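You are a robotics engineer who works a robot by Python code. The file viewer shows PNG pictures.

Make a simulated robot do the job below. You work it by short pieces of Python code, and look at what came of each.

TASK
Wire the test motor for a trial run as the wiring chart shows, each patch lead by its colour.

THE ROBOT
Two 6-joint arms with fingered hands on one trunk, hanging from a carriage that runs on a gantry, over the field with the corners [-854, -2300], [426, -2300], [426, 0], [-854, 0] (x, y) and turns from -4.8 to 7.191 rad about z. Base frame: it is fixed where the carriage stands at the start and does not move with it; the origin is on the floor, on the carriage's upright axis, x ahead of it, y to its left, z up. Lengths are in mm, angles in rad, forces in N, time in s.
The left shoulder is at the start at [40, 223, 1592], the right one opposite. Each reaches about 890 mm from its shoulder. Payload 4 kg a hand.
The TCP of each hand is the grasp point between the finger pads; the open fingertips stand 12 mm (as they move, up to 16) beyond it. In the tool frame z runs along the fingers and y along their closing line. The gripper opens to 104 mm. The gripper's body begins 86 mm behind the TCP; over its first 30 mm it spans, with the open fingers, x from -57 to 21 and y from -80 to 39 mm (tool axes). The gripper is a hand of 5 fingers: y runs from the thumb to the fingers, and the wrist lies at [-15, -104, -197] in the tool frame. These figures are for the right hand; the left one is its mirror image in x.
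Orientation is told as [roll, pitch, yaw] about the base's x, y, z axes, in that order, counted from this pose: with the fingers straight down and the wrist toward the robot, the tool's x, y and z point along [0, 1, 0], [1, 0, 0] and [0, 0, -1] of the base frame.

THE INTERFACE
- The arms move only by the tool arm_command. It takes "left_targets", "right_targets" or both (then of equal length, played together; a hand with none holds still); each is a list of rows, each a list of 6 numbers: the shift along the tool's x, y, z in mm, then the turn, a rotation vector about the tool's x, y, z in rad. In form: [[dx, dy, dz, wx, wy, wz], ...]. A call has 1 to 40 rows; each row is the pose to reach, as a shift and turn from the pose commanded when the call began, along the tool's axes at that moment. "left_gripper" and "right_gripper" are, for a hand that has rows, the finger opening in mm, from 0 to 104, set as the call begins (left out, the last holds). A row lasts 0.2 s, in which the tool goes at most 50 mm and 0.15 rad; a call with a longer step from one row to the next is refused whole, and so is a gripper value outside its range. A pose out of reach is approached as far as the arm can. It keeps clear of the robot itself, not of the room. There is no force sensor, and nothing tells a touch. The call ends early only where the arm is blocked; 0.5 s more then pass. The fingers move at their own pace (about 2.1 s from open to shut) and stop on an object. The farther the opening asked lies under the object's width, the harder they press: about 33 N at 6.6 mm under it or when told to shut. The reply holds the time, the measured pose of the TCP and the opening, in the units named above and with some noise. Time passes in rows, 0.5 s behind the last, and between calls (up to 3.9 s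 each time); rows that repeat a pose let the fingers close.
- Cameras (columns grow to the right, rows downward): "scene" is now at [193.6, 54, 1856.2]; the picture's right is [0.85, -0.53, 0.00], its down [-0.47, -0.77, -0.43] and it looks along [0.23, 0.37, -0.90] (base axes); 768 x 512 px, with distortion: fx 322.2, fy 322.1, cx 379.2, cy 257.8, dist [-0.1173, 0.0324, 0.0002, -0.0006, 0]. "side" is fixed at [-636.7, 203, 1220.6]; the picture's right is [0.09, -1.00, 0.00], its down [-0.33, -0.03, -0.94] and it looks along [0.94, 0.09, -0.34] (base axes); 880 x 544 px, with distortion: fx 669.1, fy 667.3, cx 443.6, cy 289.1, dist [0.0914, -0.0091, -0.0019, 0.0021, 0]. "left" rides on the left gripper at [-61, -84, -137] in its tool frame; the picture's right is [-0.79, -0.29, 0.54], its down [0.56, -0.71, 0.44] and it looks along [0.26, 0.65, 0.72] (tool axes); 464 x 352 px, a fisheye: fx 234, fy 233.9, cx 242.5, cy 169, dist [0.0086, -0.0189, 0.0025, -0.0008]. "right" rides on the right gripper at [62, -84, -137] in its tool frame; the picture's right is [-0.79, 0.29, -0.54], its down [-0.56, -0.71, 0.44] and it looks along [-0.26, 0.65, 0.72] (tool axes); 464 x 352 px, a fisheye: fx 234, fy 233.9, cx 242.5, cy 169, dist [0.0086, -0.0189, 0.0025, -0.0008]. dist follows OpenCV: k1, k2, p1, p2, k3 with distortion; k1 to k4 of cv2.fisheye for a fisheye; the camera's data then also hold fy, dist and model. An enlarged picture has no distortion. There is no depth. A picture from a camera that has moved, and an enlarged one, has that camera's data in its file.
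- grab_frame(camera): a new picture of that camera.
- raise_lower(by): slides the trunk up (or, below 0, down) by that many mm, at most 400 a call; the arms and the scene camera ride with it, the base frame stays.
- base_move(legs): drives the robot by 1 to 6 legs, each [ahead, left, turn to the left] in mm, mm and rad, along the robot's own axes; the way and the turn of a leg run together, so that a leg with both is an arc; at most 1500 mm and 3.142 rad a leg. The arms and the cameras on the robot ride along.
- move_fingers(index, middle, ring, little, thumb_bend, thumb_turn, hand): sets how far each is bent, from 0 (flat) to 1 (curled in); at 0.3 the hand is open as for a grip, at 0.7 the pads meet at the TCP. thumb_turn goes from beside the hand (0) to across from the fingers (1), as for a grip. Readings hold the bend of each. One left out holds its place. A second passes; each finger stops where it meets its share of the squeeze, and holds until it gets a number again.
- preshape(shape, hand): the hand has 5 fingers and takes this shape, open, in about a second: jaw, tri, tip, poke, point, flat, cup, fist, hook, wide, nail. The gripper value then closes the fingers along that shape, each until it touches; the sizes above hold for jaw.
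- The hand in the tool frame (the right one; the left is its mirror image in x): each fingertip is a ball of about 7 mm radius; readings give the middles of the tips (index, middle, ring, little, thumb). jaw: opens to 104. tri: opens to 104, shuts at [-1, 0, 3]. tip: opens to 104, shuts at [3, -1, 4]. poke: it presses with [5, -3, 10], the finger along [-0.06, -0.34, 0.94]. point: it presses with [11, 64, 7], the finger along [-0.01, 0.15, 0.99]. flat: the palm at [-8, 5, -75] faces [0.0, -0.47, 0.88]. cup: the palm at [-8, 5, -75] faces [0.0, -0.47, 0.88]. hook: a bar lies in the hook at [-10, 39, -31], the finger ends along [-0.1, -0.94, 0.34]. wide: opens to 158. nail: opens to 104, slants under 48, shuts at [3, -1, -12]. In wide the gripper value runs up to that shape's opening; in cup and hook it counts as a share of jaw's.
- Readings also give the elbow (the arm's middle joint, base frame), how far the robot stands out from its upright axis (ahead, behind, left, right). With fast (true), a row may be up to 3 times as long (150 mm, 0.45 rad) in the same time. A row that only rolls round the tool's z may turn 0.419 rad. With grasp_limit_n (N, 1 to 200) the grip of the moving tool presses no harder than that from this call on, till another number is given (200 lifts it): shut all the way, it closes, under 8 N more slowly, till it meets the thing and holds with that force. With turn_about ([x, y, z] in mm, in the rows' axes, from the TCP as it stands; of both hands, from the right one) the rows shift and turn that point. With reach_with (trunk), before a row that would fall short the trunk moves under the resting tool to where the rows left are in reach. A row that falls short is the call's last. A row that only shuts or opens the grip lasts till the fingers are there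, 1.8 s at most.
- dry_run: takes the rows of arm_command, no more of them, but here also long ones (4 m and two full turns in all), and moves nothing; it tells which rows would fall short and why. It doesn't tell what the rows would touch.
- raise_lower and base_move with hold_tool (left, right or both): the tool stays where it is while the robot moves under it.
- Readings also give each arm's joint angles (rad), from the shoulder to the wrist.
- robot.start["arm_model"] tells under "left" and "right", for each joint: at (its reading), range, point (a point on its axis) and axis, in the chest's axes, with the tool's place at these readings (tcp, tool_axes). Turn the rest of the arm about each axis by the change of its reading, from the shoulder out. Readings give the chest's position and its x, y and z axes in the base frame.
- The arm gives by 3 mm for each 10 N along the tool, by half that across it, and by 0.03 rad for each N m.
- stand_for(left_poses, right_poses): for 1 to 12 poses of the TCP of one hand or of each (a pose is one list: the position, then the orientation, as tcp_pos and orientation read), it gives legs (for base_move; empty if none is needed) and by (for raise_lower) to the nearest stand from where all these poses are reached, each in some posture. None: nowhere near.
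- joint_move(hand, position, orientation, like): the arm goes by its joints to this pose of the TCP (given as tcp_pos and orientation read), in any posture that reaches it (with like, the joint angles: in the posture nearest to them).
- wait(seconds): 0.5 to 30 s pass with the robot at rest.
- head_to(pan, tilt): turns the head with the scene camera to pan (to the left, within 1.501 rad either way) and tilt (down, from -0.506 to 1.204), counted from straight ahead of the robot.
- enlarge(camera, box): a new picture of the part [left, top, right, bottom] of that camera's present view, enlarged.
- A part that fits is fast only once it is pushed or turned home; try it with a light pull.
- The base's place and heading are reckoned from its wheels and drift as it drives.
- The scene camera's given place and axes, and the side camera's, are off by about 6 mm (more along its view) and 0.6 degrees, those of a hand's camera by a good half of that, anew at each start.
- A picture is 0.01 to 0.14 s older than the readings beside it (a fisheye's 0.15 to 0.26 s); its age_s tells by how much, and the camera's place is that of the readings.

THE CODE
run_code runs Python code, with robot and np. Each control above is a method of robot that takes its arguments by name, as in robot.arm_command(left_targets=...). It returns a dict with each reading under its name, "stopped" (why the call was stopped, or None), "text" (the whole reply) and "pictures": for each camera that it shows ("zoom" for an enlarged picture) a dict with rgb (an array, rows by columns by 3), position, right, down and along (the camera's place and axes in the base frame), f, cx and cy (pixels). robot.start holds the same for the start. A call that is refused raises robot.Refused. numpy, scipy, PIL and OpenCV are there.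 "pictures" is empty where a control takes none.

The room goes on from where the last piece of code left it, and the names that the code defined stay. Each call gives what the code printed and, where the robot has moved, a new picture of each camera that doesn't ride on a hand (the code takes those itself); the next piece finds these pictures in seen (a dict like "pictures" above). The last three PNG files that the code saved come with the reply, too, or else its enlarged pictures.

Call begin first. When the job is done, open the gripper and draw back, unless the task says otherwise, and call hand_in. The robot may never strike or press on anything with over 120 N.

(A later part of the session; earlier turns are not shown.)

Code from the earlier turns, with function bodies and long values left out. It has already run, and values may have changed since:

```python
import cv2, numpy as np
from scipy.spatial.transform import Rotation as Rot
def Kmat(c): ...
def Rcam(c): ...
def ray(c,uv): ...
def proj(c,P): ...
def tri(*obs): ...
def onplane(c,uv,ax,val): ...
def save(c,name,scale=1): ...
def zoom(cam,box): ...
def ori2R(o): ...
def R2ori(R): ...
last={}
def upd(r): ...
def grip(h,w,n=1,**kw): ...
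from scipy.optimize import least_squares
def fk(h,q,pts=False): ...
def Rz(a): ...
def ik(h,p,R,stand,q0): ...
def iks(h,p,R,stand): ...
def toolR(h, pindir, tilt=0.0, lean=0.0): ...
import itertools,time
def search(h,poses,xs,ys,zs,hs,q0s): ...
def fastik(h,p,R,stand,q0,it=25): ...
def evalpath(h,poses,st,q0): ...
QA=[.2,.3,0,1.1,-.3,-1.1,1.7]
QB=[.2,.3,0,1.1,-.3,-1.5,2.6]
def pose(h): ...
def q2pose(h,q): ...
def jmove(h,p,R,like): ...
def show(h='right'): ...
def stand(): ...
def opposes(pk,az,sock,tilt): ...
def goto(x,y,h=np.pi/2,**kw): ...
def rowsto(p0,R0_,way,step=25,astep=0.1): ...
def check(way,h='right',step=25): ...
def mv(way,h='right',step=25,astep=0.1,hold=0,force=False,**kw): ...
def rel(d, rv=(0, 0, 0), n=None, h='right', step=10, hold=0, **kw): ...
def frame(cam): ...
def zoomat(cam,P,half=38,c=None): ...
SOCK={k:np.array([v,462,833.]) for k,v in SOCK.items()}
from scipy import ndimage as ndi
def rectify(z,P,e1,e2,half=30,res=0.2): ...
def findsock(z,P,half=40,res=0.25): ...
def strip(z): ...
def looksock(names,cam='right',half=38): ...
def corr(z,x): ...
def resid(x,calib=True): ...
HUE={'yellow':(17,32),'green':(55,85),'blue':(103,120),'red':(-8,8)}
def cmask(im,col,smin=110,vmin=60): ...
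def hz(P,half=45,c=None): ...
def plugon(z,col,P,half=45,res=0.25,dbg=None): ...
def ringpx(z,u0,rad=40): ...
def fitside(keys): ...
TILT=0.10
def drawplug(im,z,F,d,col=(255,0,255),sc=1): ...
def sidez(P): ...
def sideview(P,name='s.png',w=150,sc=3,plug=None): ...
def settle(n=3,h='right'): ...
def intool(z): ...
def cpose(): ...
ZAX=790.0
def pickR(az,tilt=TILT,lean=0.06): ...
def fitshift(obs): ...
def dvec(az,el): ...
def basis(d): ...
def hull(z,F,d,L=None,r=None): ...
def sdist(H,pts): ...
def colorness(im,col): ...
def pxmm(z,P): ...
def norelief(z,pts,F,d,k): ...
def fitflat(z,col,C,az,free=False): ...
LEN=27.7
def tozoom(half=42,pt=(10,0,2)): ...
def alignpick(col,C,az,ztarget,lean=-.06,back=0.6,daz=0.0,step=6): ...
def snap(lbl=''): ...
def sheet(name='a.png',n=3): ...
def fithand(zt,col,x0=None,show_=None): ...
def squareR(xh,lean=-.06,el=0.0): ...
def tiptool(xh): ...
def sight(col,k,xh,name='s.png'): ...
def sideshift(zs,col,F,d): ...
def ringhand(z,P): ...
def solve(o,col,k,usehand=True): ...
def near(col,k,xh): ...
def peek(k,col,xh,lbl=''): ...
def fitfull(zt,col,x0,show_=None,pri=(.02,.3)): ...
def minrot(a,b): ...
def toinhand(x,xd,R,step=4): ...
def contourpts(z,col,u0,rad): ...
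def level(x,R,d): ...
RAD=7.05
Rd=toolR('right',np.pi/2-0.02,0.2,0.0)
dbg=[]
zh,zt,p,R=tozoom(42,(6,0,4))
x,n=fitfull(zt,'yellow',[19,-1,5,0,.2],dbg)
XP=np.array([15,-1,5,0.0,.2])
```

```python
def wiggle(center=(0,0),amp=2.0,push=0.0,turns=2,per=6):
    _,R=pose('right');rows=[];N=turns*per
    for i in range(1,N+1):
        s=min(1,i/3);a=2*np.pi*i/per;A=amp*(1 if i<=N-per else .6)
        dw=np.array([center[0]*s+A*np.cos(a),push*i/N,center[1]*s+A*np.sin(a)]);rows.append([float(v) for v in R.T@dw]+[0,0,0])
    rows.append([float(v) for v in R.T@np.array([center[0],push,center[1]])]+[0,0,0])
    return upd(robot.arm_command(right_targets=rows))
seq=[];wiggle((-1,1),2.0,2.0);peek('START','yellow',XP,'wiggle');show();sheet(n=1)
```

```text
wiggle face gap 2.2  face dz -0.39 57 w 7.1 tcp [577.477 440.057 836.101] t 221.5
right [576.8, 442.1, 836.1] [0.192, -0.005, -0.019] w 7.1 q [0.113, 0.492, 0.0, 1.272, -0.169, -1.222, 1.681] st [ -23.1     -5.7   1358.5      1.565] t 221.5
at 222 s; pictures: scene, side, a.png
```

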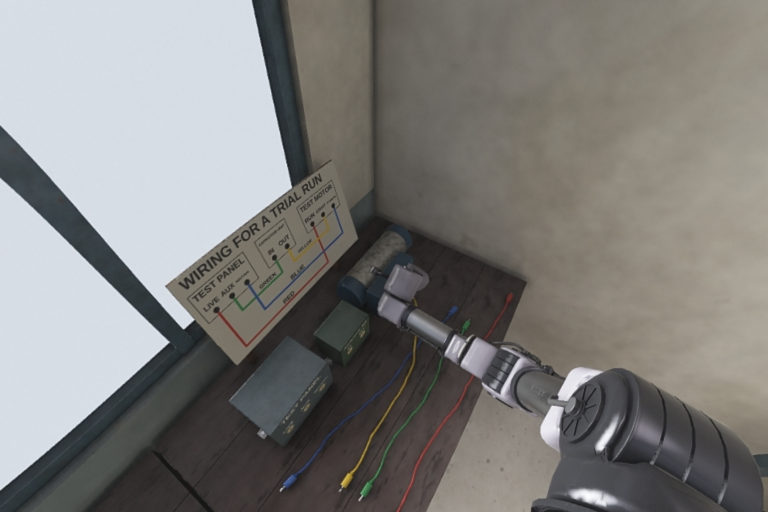

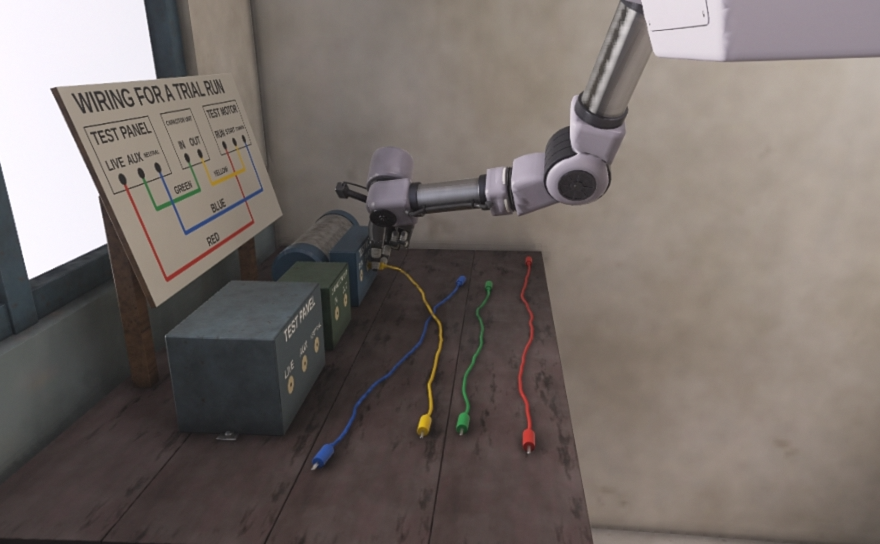

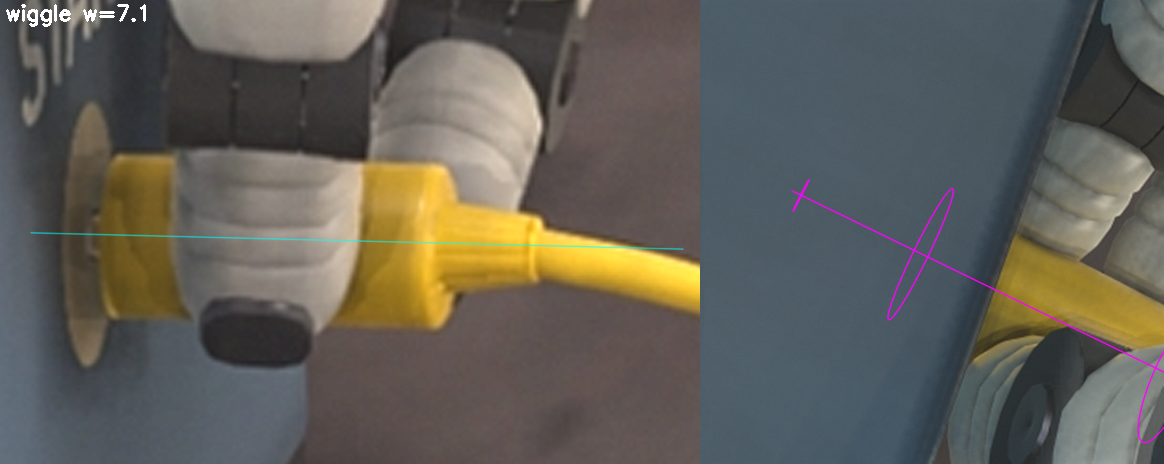

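```python
seq=[];wiggle((-1,0),2.0,2.0);peek('START','yellow',XP,'wiggle');show()
wiggle((-1,0),2.0,1.0);peek('START','yellow',XP,'wiggle');show();sheet(n=1)
```

```text
wiggle face gap -0.4  face dz -0.63 41 w 5.1 tcp [577.612 442.188 836.944] t 224.3
right [578.0, 442.1, 835.3] [0.19, -0.006, -0.019] w 5.1 q [0.119, 0.49, 0.0, 1.269, -0.173, -1.223, 1.679] st [ -22.9     -5.8   1358.4      1.565] t 224.3
wiggle face gap -0.4  face dz -0.39 53 w 6.8 tcp [574.321 442.843 835.65 ] t 227.3
right [576.3, 443.7, 835.7] [0.19, -0.006, -0.023] w 6.8 q [0.124, 0.485, 0.0, 1.265, -0.18, -1.227, 1.679] st [ -22.6     -5.9   1358.5      1.565] t 227.3
at 227 s; pictures: scene, side, a.png
```

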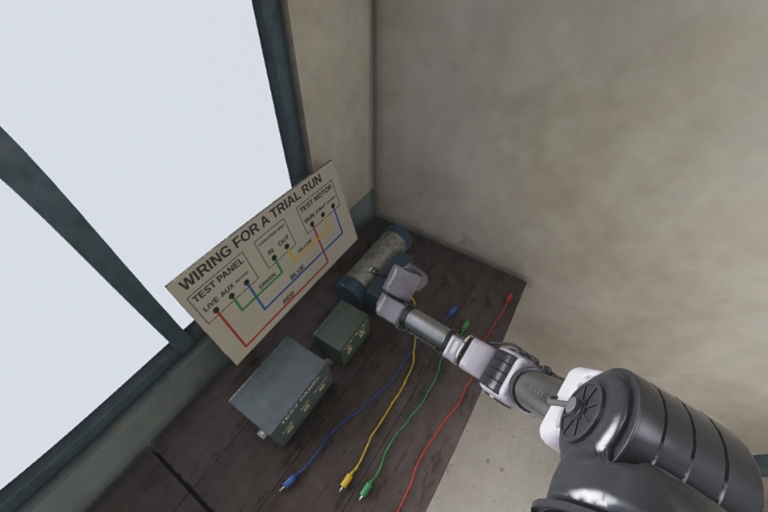

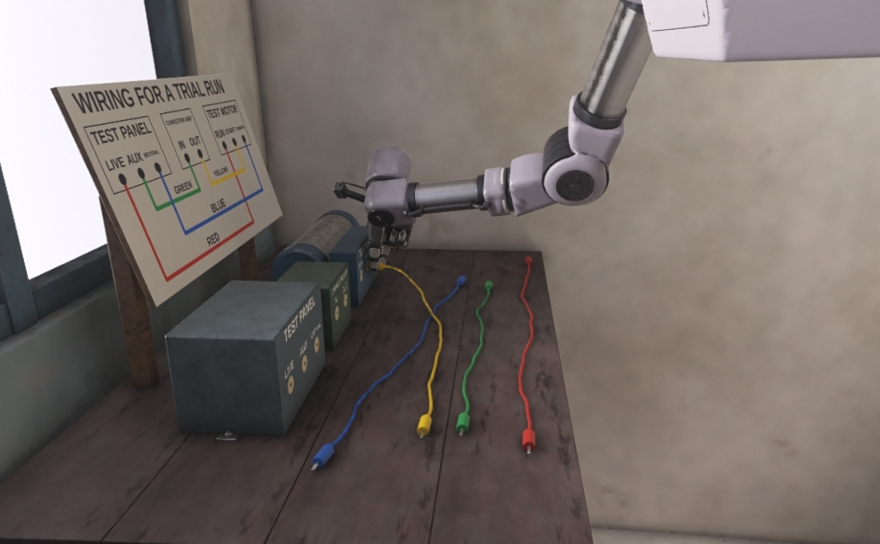

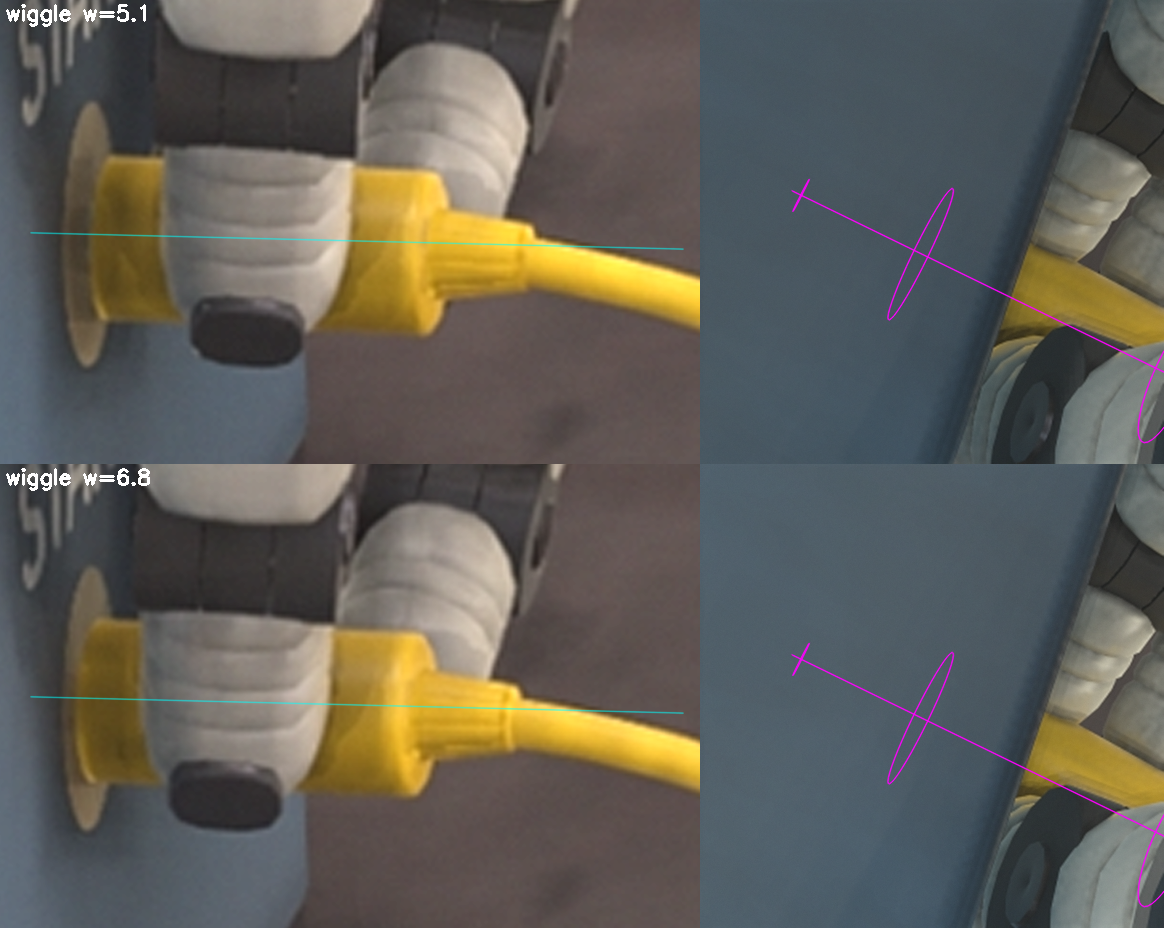

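```python
seq=[];rel([0,-6,0],step=3);grip('right',26);upd(robot.wait(seconds=.5));peek('START','yellow',XP,'open');show()
rel([0,-3,-3]);grip('right',0,n=3,grasp_limit_n=2);peek('START','yellow',XP,'light');rel([0,-3.5,0],step=1.5);peek('START','yellow',XP,'pull');show()
grip('right',30);rel([0,-10,25],step=8);rel([0,-20,20]);peek('START','yellow',XP,'clear');sheet(n=2)
```

```text
open face gap -0.4  face dz -2.75 41 w 28.0 tcp [570.123 445.31  837.682] t 230.2
right [571.4, 445.1, 836.4] [0.201, -0.001, -0.018] w 28.0 q [0.11, 0.487, 0.0, 1.29, -0.175, -1.227, 1.686] st [ -23.8     -4.2   1356.5      1.566] t 230.2
light face gap -0.5  face dz -0.39 36 w 12.3 tcp [571.435 442.617 833.465] t 232.8
pull face gap -0.6  face dz -0.33 43 w 12.4 tcp [572.777 438.777 834.066] t 233.7
right [572.5, 438.9, 833.2] [0.203, -0.003, -0.018] w 12.4 q [0.089, 0.494, 0.0, 1.299, -0.168, -1.218, 1.695] st [ -23.7     -3.8   1356.6      1.566] t 233.7
clear face gap 26.9  face dz 45.10 0 w 30.6 tcp [570.157 409.195 878.067] t 237.4
at 237 s; pictures: scene, side
```

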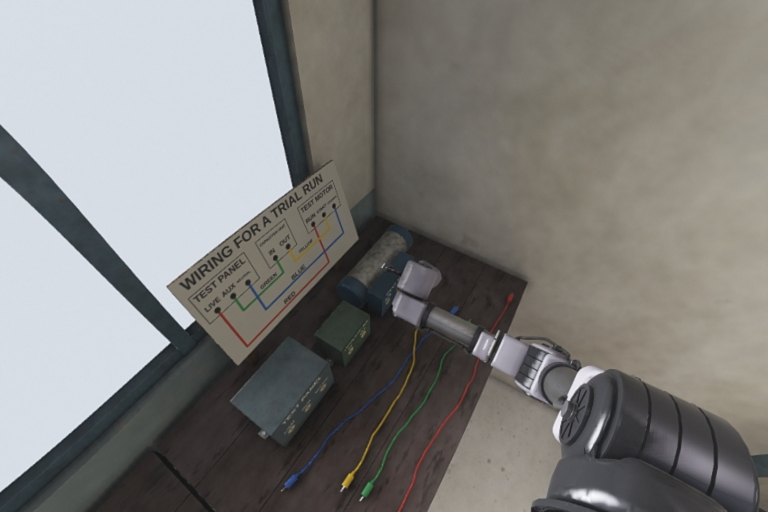

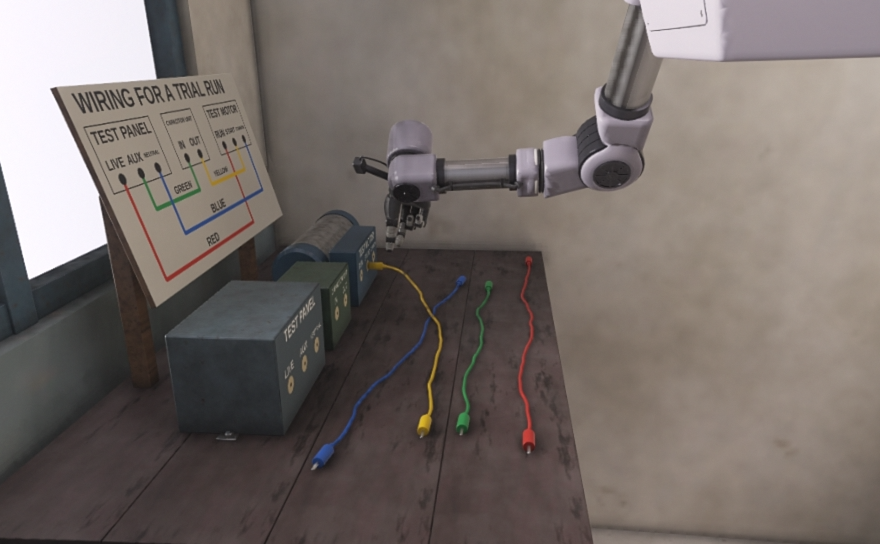

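```python
save(np.vstack([np.hstack([s[:,:700] for s in seq[:2]]),np.hstack([s[:,:700] for s in seq[2:4]])]),'a.png')
mv([([540,300,900],toolR('right',np.pi/2,0.4))],hold=1);upd(robot.wait(seconds=.5))
z=hz(SOCK['START']+[0,-10,0],38);save(z,'b.png',1.5)
save(zoom('scene',[270,250,530,512]),'c.png')
```

```text
at 239 s; pictures: scene, side, a.png, b.png, c.png
```

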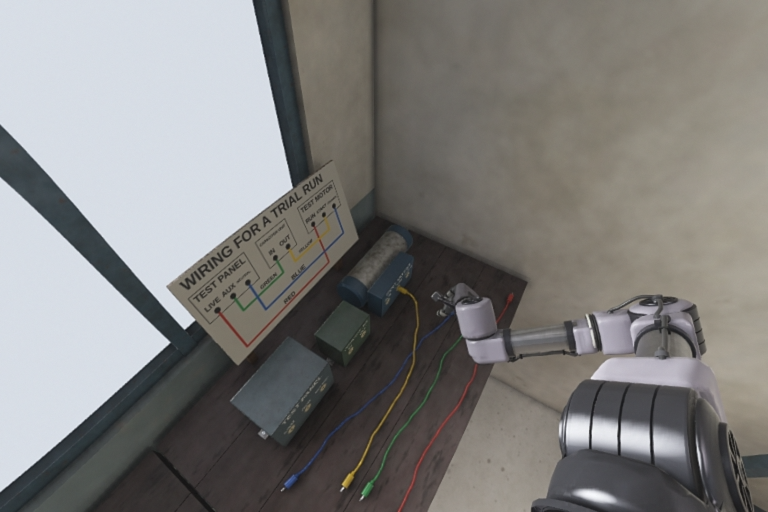

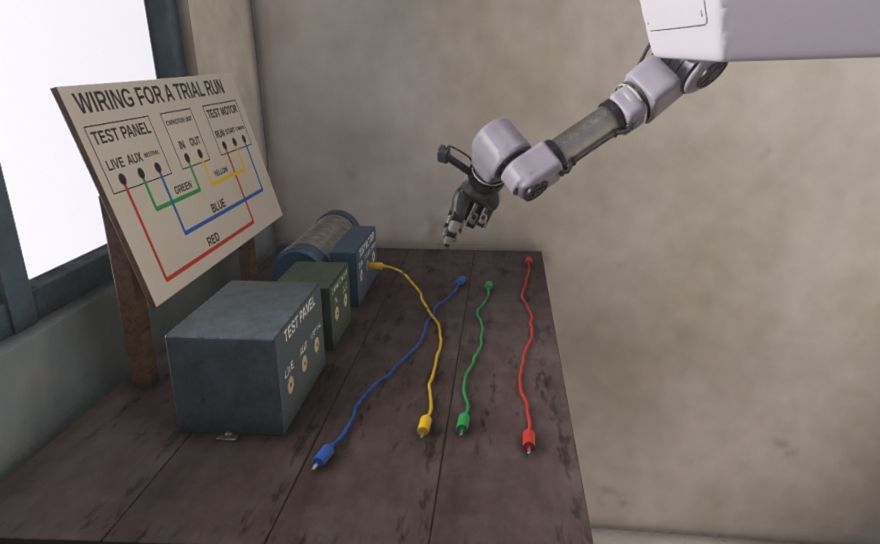

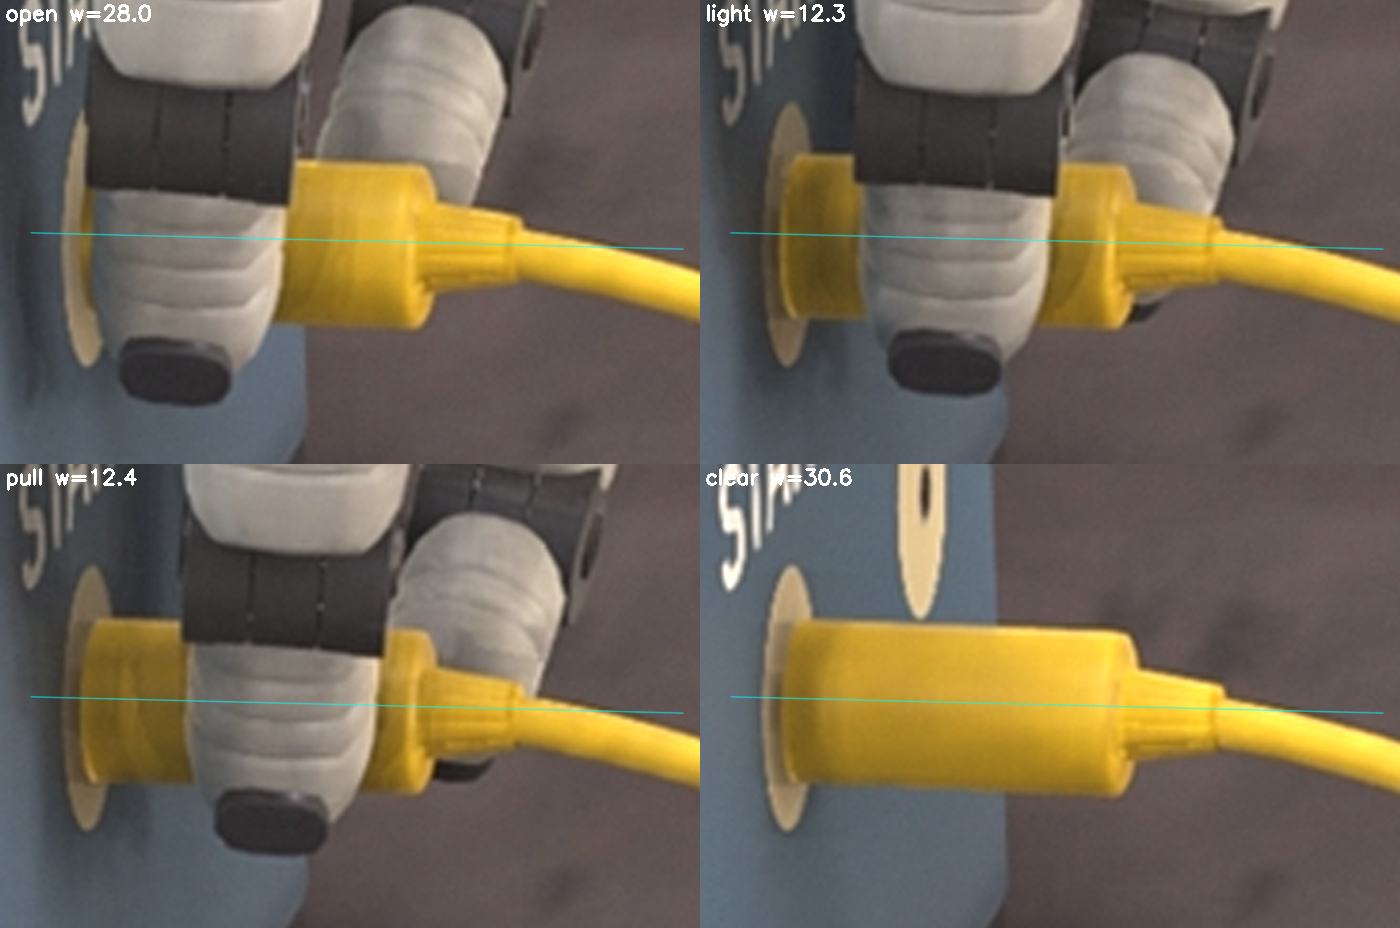

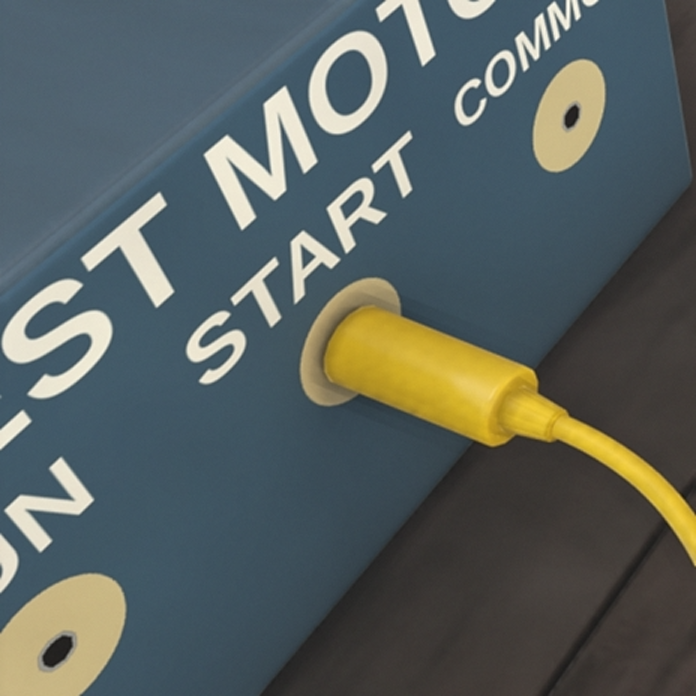

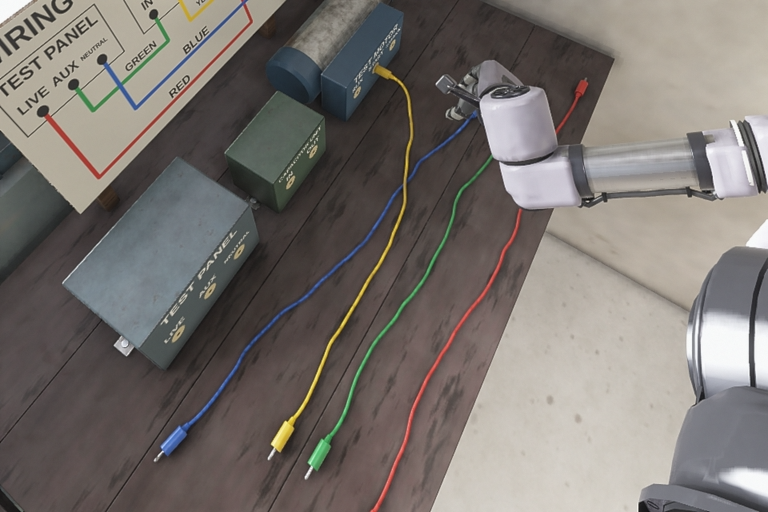

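```python
def pickposes(C,az,lean=-.06):
    return [([C[0],C[1],810],pickR(az,lean=lean)),([C[0],C[1],791],pickR(az,lean=lean))]
def insposes(x):
    return [([x,385,837],toolR('right',np.pi/2+.05,.12,-.06)),([x,447,833],toolR('right',np.pi/2,.2,0))]
t0=time.time();C=[624,282];az=-.17
res=search('right',pickposes(C,az),np.arange(-150,151,25),[-3,-40,-80],np.arange(1280,1481,25),[1.2,1.4,1.565],[QB])
for a in res[:12]: print(a[0],np.array(a[1]),a[2][0],a[2][-1],round(evalpath('right',insposes(636),a[1],QA)[0],2))
print([ (a[0],np.array(a[1])) for a in res if a[1][3]>1.5][:5]);print(time.time()-t0)
```

```text
0.11 [  25.    -3.  1355.     1.4] [ 0.609  0.373  0.     0.576  0.017 -1.881  2.846] [ 0.721  0.356  0.     0.308 -0.026 -1.718  2.845] 0.71
0.1 [  25.     -40.    1355.       1.565] [ 0.528  0.513  0.     0.603  0.194 -1.89   2.897] [ 0.668  0.486  0.     0.3    0.115 -1.712  2.863] 0.77
0.09 [   0.    -3.  1330.     1.4] [ 0.65   0.416  0.     0.559  0.012 -1.903  2.799] [ 0.763  0.398  0.     0.291 -0.036 -1.739  2.799] 0.76
0.09 [   0.      -3.    1355.       1.565] [ 0.396  0.585  0.     0.738  0.29  -1.915  2.888] [ 0.474  0.556  0.     0.56   0.23  -1.807  2.856] 0.8
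0.07 [ -50.      -3.    1305.       1.565] [ 0.493  0.676  0.     0.649  0.266 -1.934  2.776] [ 0.594  0.643  0.     0.437  0.185 -1.807  2.741] 0.78
0.07 [ -25.      -3.    1330.       1.565] [ 0.433  0.633  0.     0.711  0.289 -1.933  2.838] [ 0.513  0.603  0.     0.532  0.224 -1.823  2.805] 0.79
0.07 [  25.      -3.    1380.       1.565] [ 0.376  0.533  0.     0.736  0.276 -1.884  2.929] [ 0.458  0.506  0.     0.547  0.219 -1.77   2.896] 0.82
0.07 [  75.    -3.  1380.     1.4] [ 0.497  0.299  0.     0.735  0.03  -1.933  2.933] [ 0.554  0.286  0.     0.574  0.009 -1.826  2.932] 0.62
0.07 [  75.   -40.  1355.     1.4] [ 0.639  0.276  0.     0.59  -0.018 -1.924  2.926] [ 0.728  0.265  0.     0.359 -0.043 -1.779  2.93 ] 0.59
0.07 [ 100.    -3.  1355.     1.2] [ 0.667  0.072  0.     0.597 -0.206 -1.929  2.901] [ 0.729  0.069  0.     0.417 -0.204 -1.812  2.927] 0.37
0.05 [   0.     -40.    1330.       1.565] [ 0.564  0.559  0.     0.583  0.189 -1.911  2.848] [ 0.724  0.53   0.     0.249  0.093 -1.715  2.812] 0.75
0.05 [  50.     -80.    1330.       1.565] [ 0.617  0.464  0.     0.596  0.143 -1.958  2.927] [ 0.725  0.443  0.     0.343  0.084 -1.803  2.906] 0.69
[(np.float64(0.1), array([  25.   ,  -40.   , 1355.   ,    1.565])), (np.float64(0.09), array([   0.   ,   -3.   , 1355.   ,    1.565])), (np.float64(0.07), array([ -50.   ,   -3.   , 1305.   ,    1.565])), (np.float64(0.07), array([ -25.   ,   -3.   , 1330.   ,    1.565])), (np.float64(0.07), array([  25.   ,   -3.   , 1380.   ,    1.565]))]
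8.49440598487854
at 239 s; pictures: none, as the robot has not moved
```

```python
def locate(col,P,half=60,name='a.png'):
    P=np.array([P[0],P[1],ZAX]);z=hz(P,half);dbg=[];o=plugon(z,col,P,dbg=dbg);x,q=fitflat(z,col,o[0],o[1])
    im=z['rgb'].copy();d=dvec(x[2],0);drawplug(im,z,np.r_[x[:2],ZAX]+LEN/2*d,d);save(im,name,1.3);print(col,x,q);return np.r_[x[:2],ZAX],x[2]
st=stand();goto(0,-3);show()
mv([([600,260,870],toolR('right',1.1,TILT))],hold=1);upd(robot.wait(seconds=.5))
C,az=locate('blue',[624,282])
way=[([C[0],C[1],835],toolR('right',0.35,TILT,-.06)),([C[0],C[1],808],pickR(az,lean=-.06))]
print(check(way),check(way+[([C[0],C[1],791],pickR(az,lean=-.06))]),robot.dry_run(right_targets=rowsto(*pose('right'),way))['text'])
```

```text
right [565.0, 300.5, 897.3] [0.398, 0.005, -0.001] w 30.6 q [-0.784, 1.009, 0.0, 1.988, -0.07, -1.15, 2.499] st [  -2.      -2.8   1356.6      1.566] t 240.8
blue [623.433 282.085  -0.192] 0.92
(np.float64(0.059763900029243144), array([ 0.206,  0.586,  0.   ,  1.061,  0.196, -1.947,  2.685])) (np.float64(0.059763900029243144), array([ 0.206,  0.586,  0.   ,  1.061,  0.196, -1.947,  2.685])) every row is in reach
right fingertips at the last pose, as now bent (base frame): [[628.0, 258.0, 806.0], [611.0, 260.0, 805.0], [596.0, 297.0, 859.0], [580.0, 303.0, 864.0], [630.0, 303.0, 803.0]]
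at 243 s; pictures: scene, side, a.png
```

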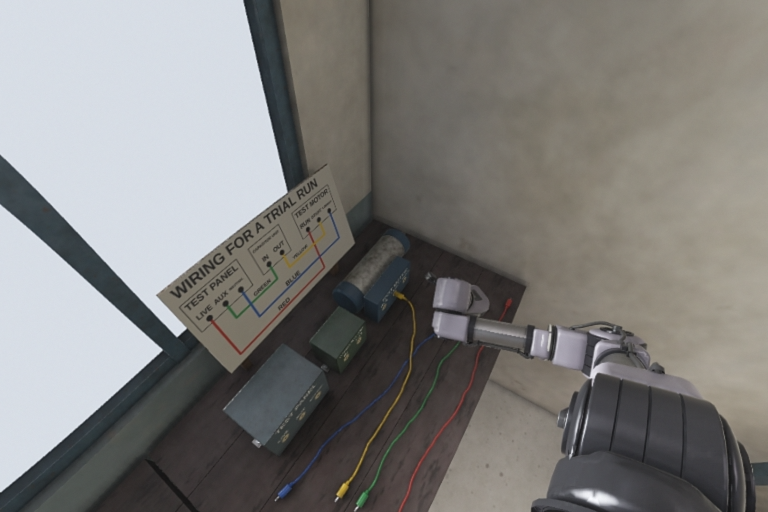

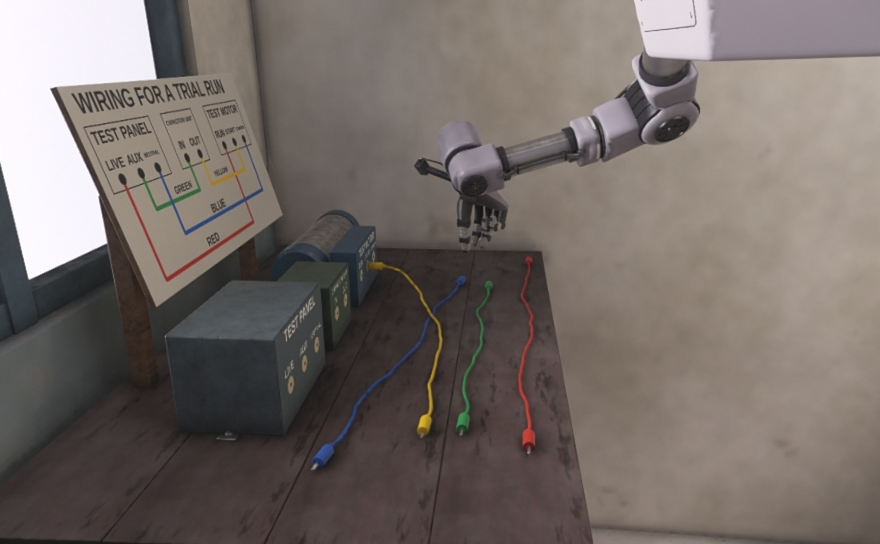

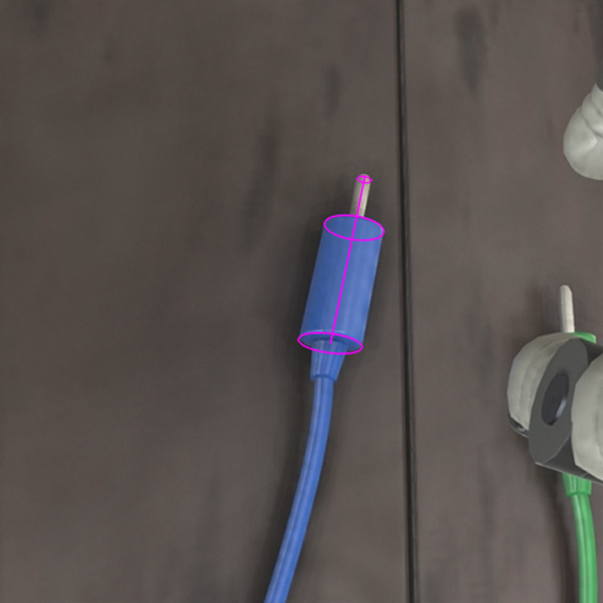

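```python
def descend(col,C,az,back=0.8):
    C,az=alignpick(col,C,az,800,back=back)
    C,az=alignpick(col,C,az,792,back=back)
    z,zt,p,R=tozoom(50);x,q=fitflat(z,col,C,az);e=np.r_[x[:2],ZAX]-p;d=dvec(x[2],0);print('tcp',p,'plug centre: along %.1f across %.1f'%(e@d,e@np.cross([0,0,1],d)),q)
    save(z,'b.png',1.3);sideview(C,w=120);return np.r_[x[:2],ZAX],x[2]
grip('right',28);mv(way,step=15,astep=.08,hold=1);upd(robot.wait(seconds=.5));show()
C,az=descend('blue',C,az)
```

```text
right [623.9, 281.3, 808.2] [0.103, -0.062, -1.763] w 27.5 q [0.426, 0.581, 0.0, 0.675, 0.281, -1.887, 2.89] st [  -0.8     -3.3   1357.7      1.566] t 248.2
plug [622.053 281.647  -0.217] 0.68 move [-3.329 -0.083 -8.801]
plug [621.643 281.737  -0.218] 0.66 move [-0.826  0.244 -8.251]
tcp [622.159 282.473 792.556] plug centre: along 0.8 across -1.6 0.5
at 251 s; pictures: scene, side, b.png, s.png
```

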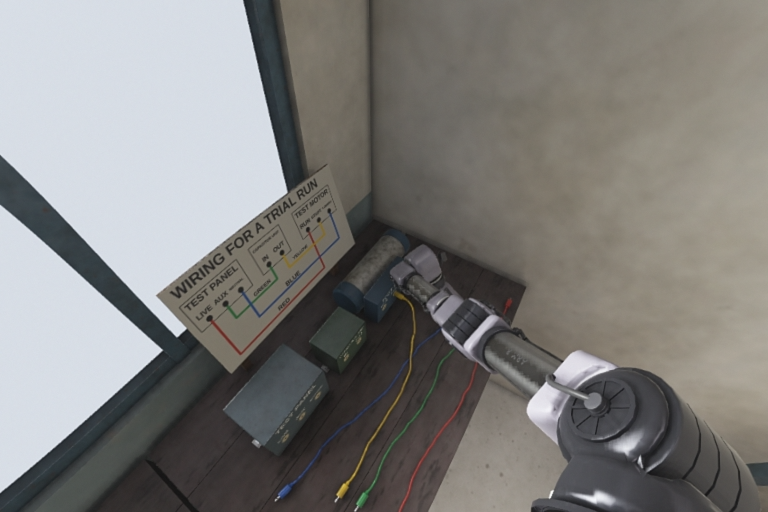

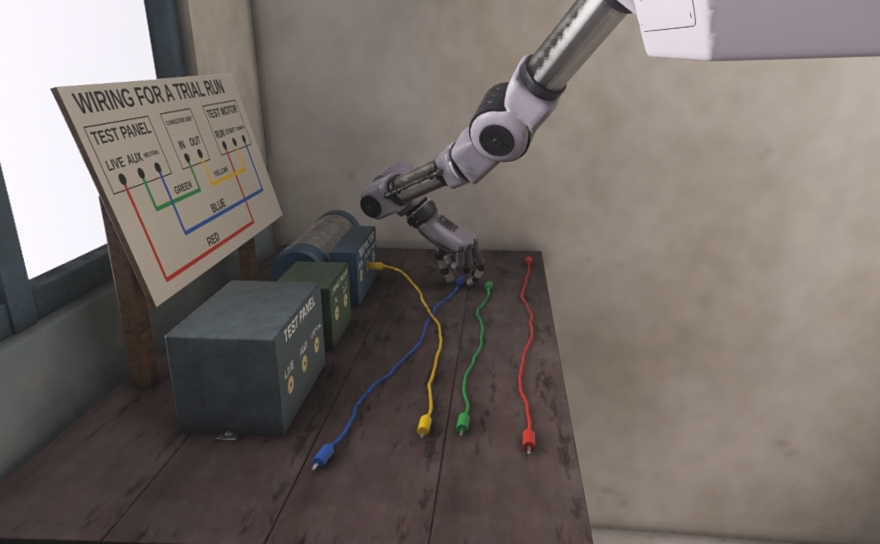

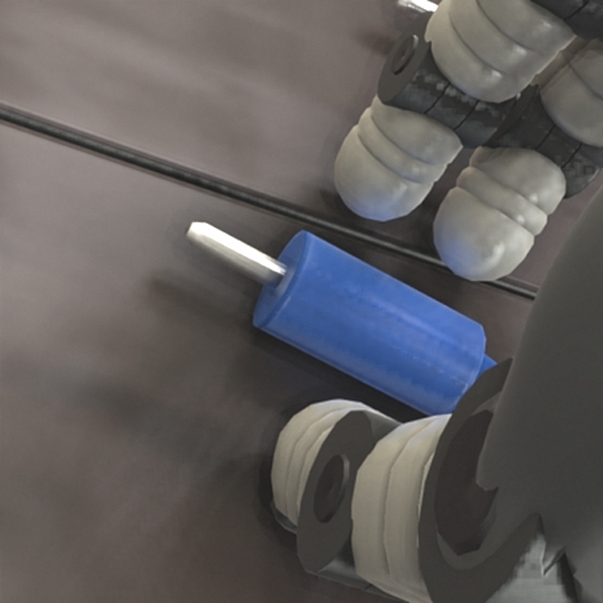

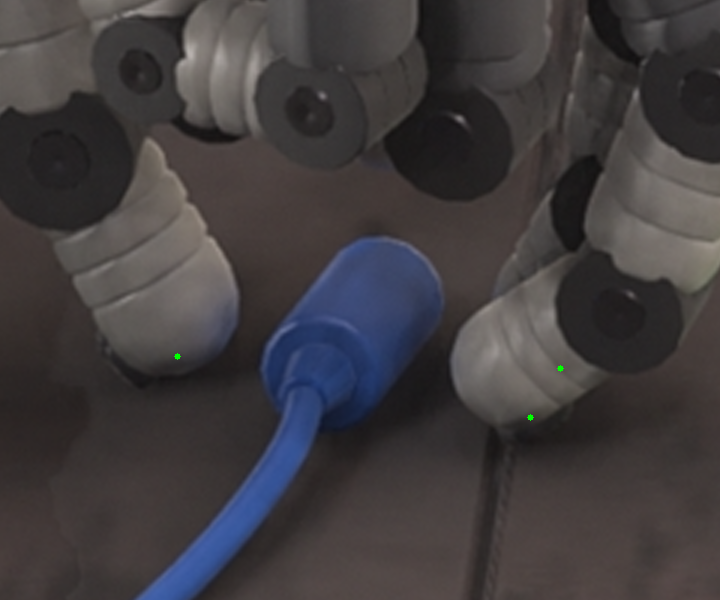

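```python
HUE['blue']=(106,122);THR={'yellow':.27,'green':.3,'blue':.22,'red':.3}
def colorness(im,col):
    f=im.astype(float);r,g,b=f[...,0],f[...,1],f[...,2]
    return {'yellow':np.minimum(r,g*1.2)-b,'green':g-np.maximum(r,b*.9),'blue':b-g,'red':r-np.maximum(g,b)}[col]
def contourpts(z,col,u0,rad,thr=None):
    im=cv2.GaussianBlur(z['rgb'],(0,0),.6);v=colorness(im,col);lum=im.astype(float).max(2)+10;q=v/lum
    m=q>(thr or THR[col])
    if col=='green': m&=cmask(im,col,60,30)
    inner=ndi.binary_erosion(m,iterations=2)
    if not inner.any(): return np.zeros((0,2))
    idx=ndi.distance_transform_edt(~inner,return_distances=False,return_indices=True)
    m=inner|(ndi.binary_dilation(m)&(v>.5*v[idx[0],idx[1]]+2));m=ndi.binary_opening(m)
    up=cv2.resize(cv2.GaussianBlur(m.astype(np.float32),(0,0),.8),None,fx=2,fy=2,interpolation=cv2.INTER_LINEAR)>.5
    cs=cv2.findContours(up.astype(np.uint8),cv2.RETR_EXTERNAL,cv2.CHAIN_APPROX_NONE)[0];cs=[c[:,0] for c in cs if len(c)>80]
    if not cs: return np.zeros((0,2))
    p=(np.concatenate(cs)[::2]+.5)/2-.5
    return p[np.hypot(*(p-u0).T)<rad]
def fithand(zt,col,x0=None,show_=None,pri=(.6,3.)):
    x=np.array([14.,-.8,5.5,0.04,0.11]) if x0 is None else np.array(x0,float)
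    k=pxmm(zt,x[:3]);pts0=contourpts(zt,col,proj(zt,x[:3]-[8,0,0]),22*k);xp=x.copy()
    def f(x): return np.r_[sdist(hull(zt,x[:3],dvec(x[3],x[4])),pts)/k,(x[2]-xp[2])*pri[0]*.1,(x[4]-xp[4])*pri[1]*.1]
    for sc in (1.5,.6,.3,.15):
        d=dvec(x[3],x[4]);a,b=proj(zt,[x[:3],x[:3]-LEN*d]);e=(b-a)/np.linalg.norm(b-a);s=(pts0-a)@e;l=np.abs((pts0-a)@[-e[1],e[0]])
        pts=pts0[~((s<3*k)&(l<2.8*k))&~((s>2*k)&(l<RAD*k-3*sc*k))&(s<22*k)]
        if sc>.5:
            y=least_squares(lambda y:f(np.r_[y[:2],xp[2],y[2],xp[4]]),x[[0,1,3]],loss='cauchy',f_scale=sc,x_scale=[1,1,.05]).x;x=np.r_[y[:2],xp[2],y[2],xp[4]]
        else: x=least_squares(f,x,loss='arctan',f_scale=sc,x_scale=[1,1,1,.05,.05]).x
    if show_ is not None:
        im=cv2.resize(zt['rgb'],None,fx=1.5,fy=1.5,interpolation=cv2.INTER_CUBIC);drawplug(im,zt,x[:3],dvec(x[3],x[4]),sc=1.5);show_.append(im)
    return x,int((np.abs(f(x))<.15).sum())
def closelift(col,force=4):
    global seq
    seq=[];dbg=[];grip('right',0,n=3,grasp_limit_n=force);zt=snap('closed');print(fithand(zt,col),last['right_grip_width'])
    rel([0,0,10],step=3);upd(robot.wait(seconds=1));zt=snap('lift');xh,n=fithand(zt,col,show_=dbg);print(xh,n,last['right_grip_width'],np.array(last['right_fingertips'])[[0,1,4]].ravel(),cpose()[0]);save(dbg[0],'b.png');return xh
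xh=closelift('blue')
```

```text
(array([12.441, -7.382, -3.041, -0.6  , -0.149]), 116) 5.8
[11.746 -0.612 10.126 -0.057  0.107] 325 5.6 [  5.9   7.8   5.  -10.   10.    4.5  -1.5 -15.7   2.2] [621.666 279.468 800.491]
at 255 s; pictures: scene, side, b.png
```

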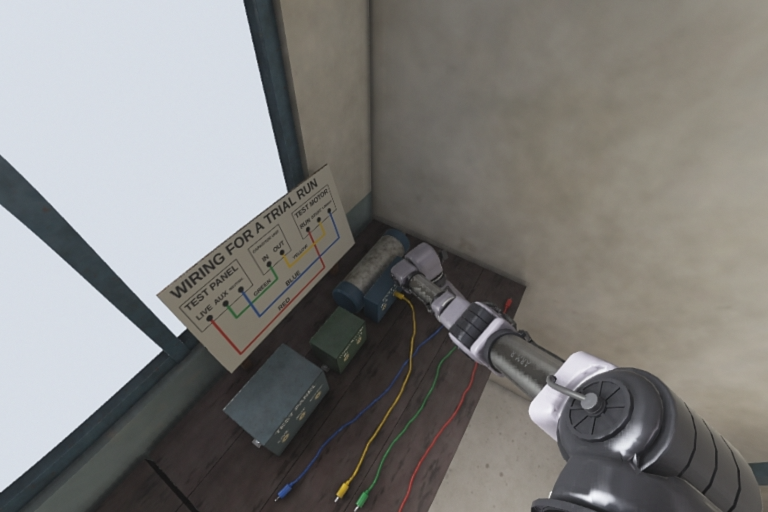

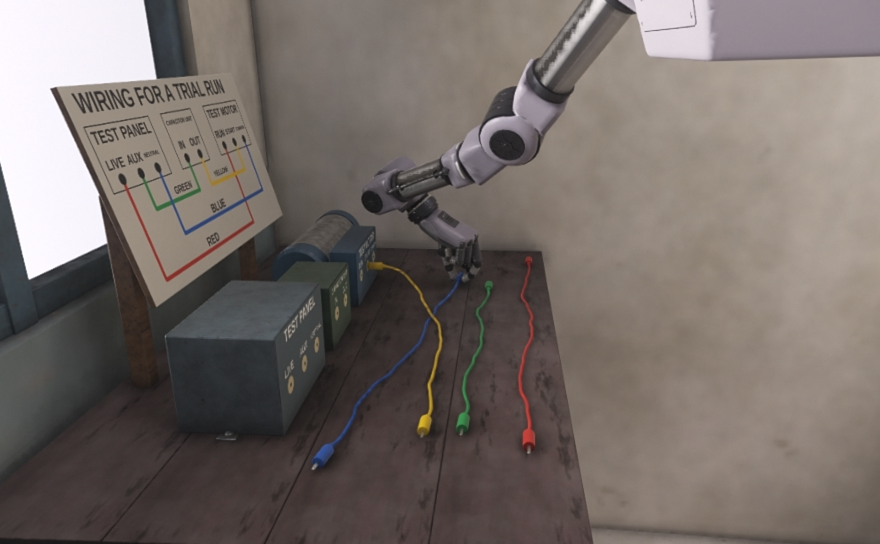

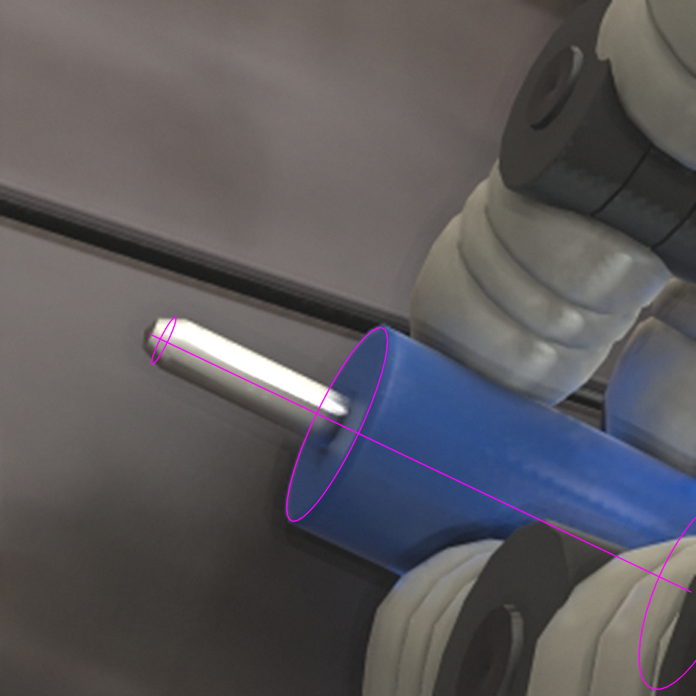

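```python
sideview(C,'s1.png',w=120)
rel([0,0,-8],step=3);grip('right',26);upd(robot.wait(seconds=.5));rel([0,0,3])
C,az=alignpick('blue',C,az,790.5,lean=-.09,back=1.0)
z,zt,p,R=tozoom(50);x,q=fitflat(z,'blue',C,az);e=np.r_[x[:2],ZAX]-p;d=dvec(x[2],0);print('tcp',p,R2ori(R),'along %.1f across %.1f'%(e@d,e@np.cross([0,0,1],d)),q);show()
sideview(C,'s2.png',w=120)
grip('right',0,n=3,grasp_limit_n=4);print(last['right_grip_width'],last['right_fingertips']);sideview(C,'s3.png',w=120);
```

```text
plug [622.    283.124  -0.179] 0.81 move [-0.355  2.06  -5.004]
tcp [622.18  282.965 793.052] [ 0.103 -0.087 -1.749] along -0.9 across -0.4 0.68
right [621.6, 281.4, 792.8] [0.104, -0.083, -1.751] w 25.7 q [0.557, 0.541, 0.0, 0.412, 0.176, -1.758, 2.838] st [  -0.3     -3.    1357.3      1.566] t 260.1
6.7 [[5.9, 10.0, 5.1], [-10.0, 9.7, 3.5], [-25.5, -6.0, -61.5], [-42.5, -9.2, -66.0], [0.4, -14.6, 3.2]]
at 262 s; pictures: scene, side, s1.png, s2.png, s3.png
```

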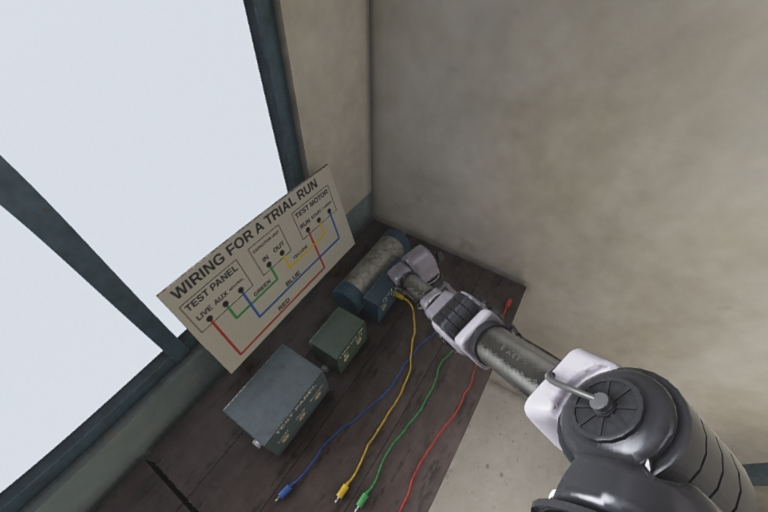

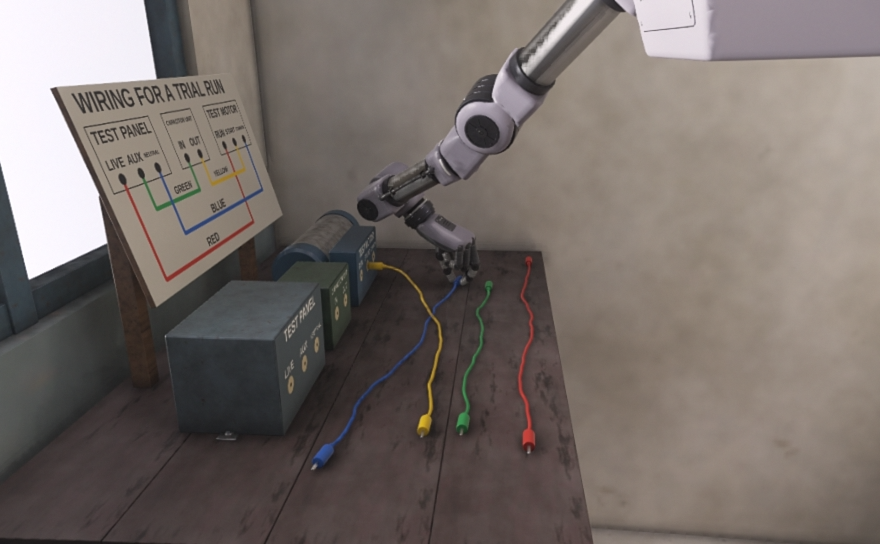

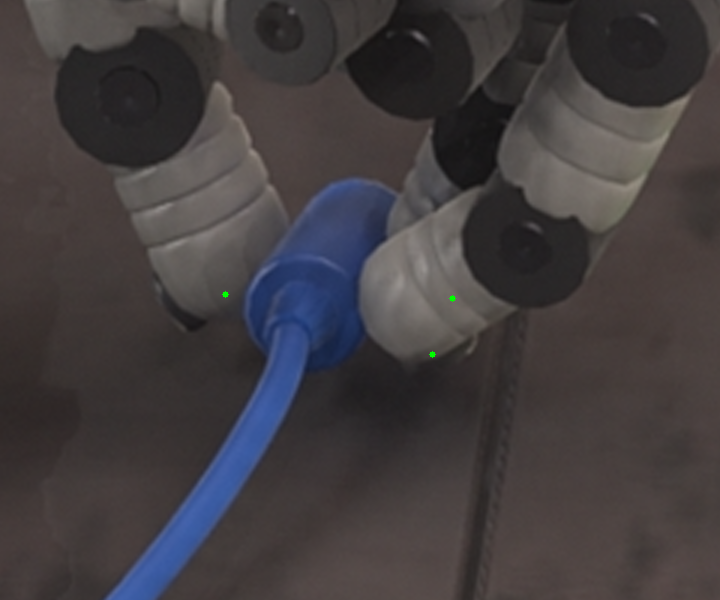

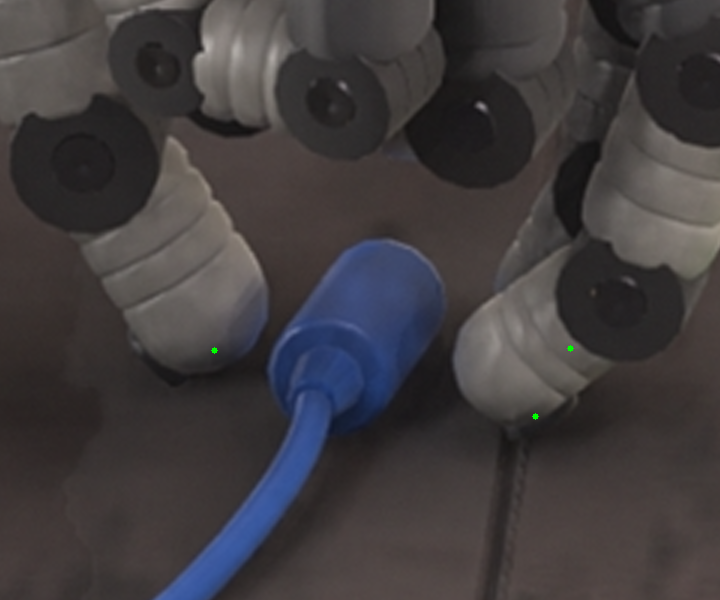

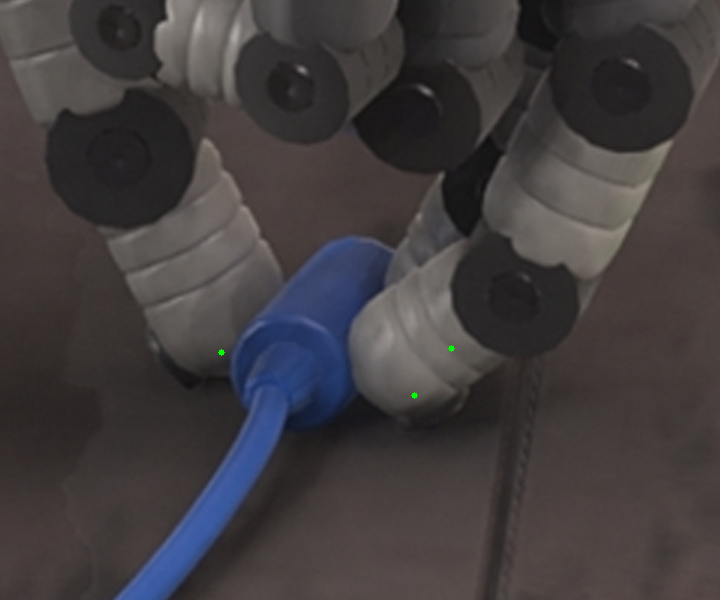

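```python
grip('right',24);rel([0,0,3]);upd(robot.wait(seconds=.5))
C,az=alignpick('blue',C,az,790.3,lean=-.05,back=1.6)
z,zt,p,R=tozoom(50);x,q=fitflat(z,'blue',C,az);e=np.r_[x[:2],ZAX]-p;d=dvec(x[2],0);print('tcp',p,R2ori(R),'along %.1f across %.1f'%(e@d,e@np.cross([0,0,1],d)),q);show()
grip('right',0,n=3,grasp_limit_n=3);print(last['right_grip_width'],last['right_fingertips']);sideview(C,'s3.png',w=120)
seq=[];zt=snap();dbg=[];print(fithand(zt,'blue',show_=dbg));save(dbg[0],'b.png')
```

```text
plug [621.748 283.059  -0.222] 0.83 move [-1.907 -0.079 -4.88 ]
tcp [621.064 286.421 792.548] [ 0.098 -0.043 -1.793] along 1.3 across -2.6 0.4
right [621.8, 286.1, 792.2] [0.096, -0.045, -1.792] w 24.3 q [0.494, 0.56, 0.0, 0.531, 0.258, -1.796, 2.894] st [  -0.4     -1.4   1356.5      1.566] t 265.6
7.0 [[6.1, 9.1, 3.4], [-9.1, 7.0, 4.1], [-25.8, -6.0, -59.8], [-41.8, -9.4, -65.9], [-1.3, -17.1, 4.6]]
(array([ 14.893, -10.929, -11.404,  -0.619,  -0.375]), 145)
at 267 s; pictures: scene, side, s3.png, b.png
```

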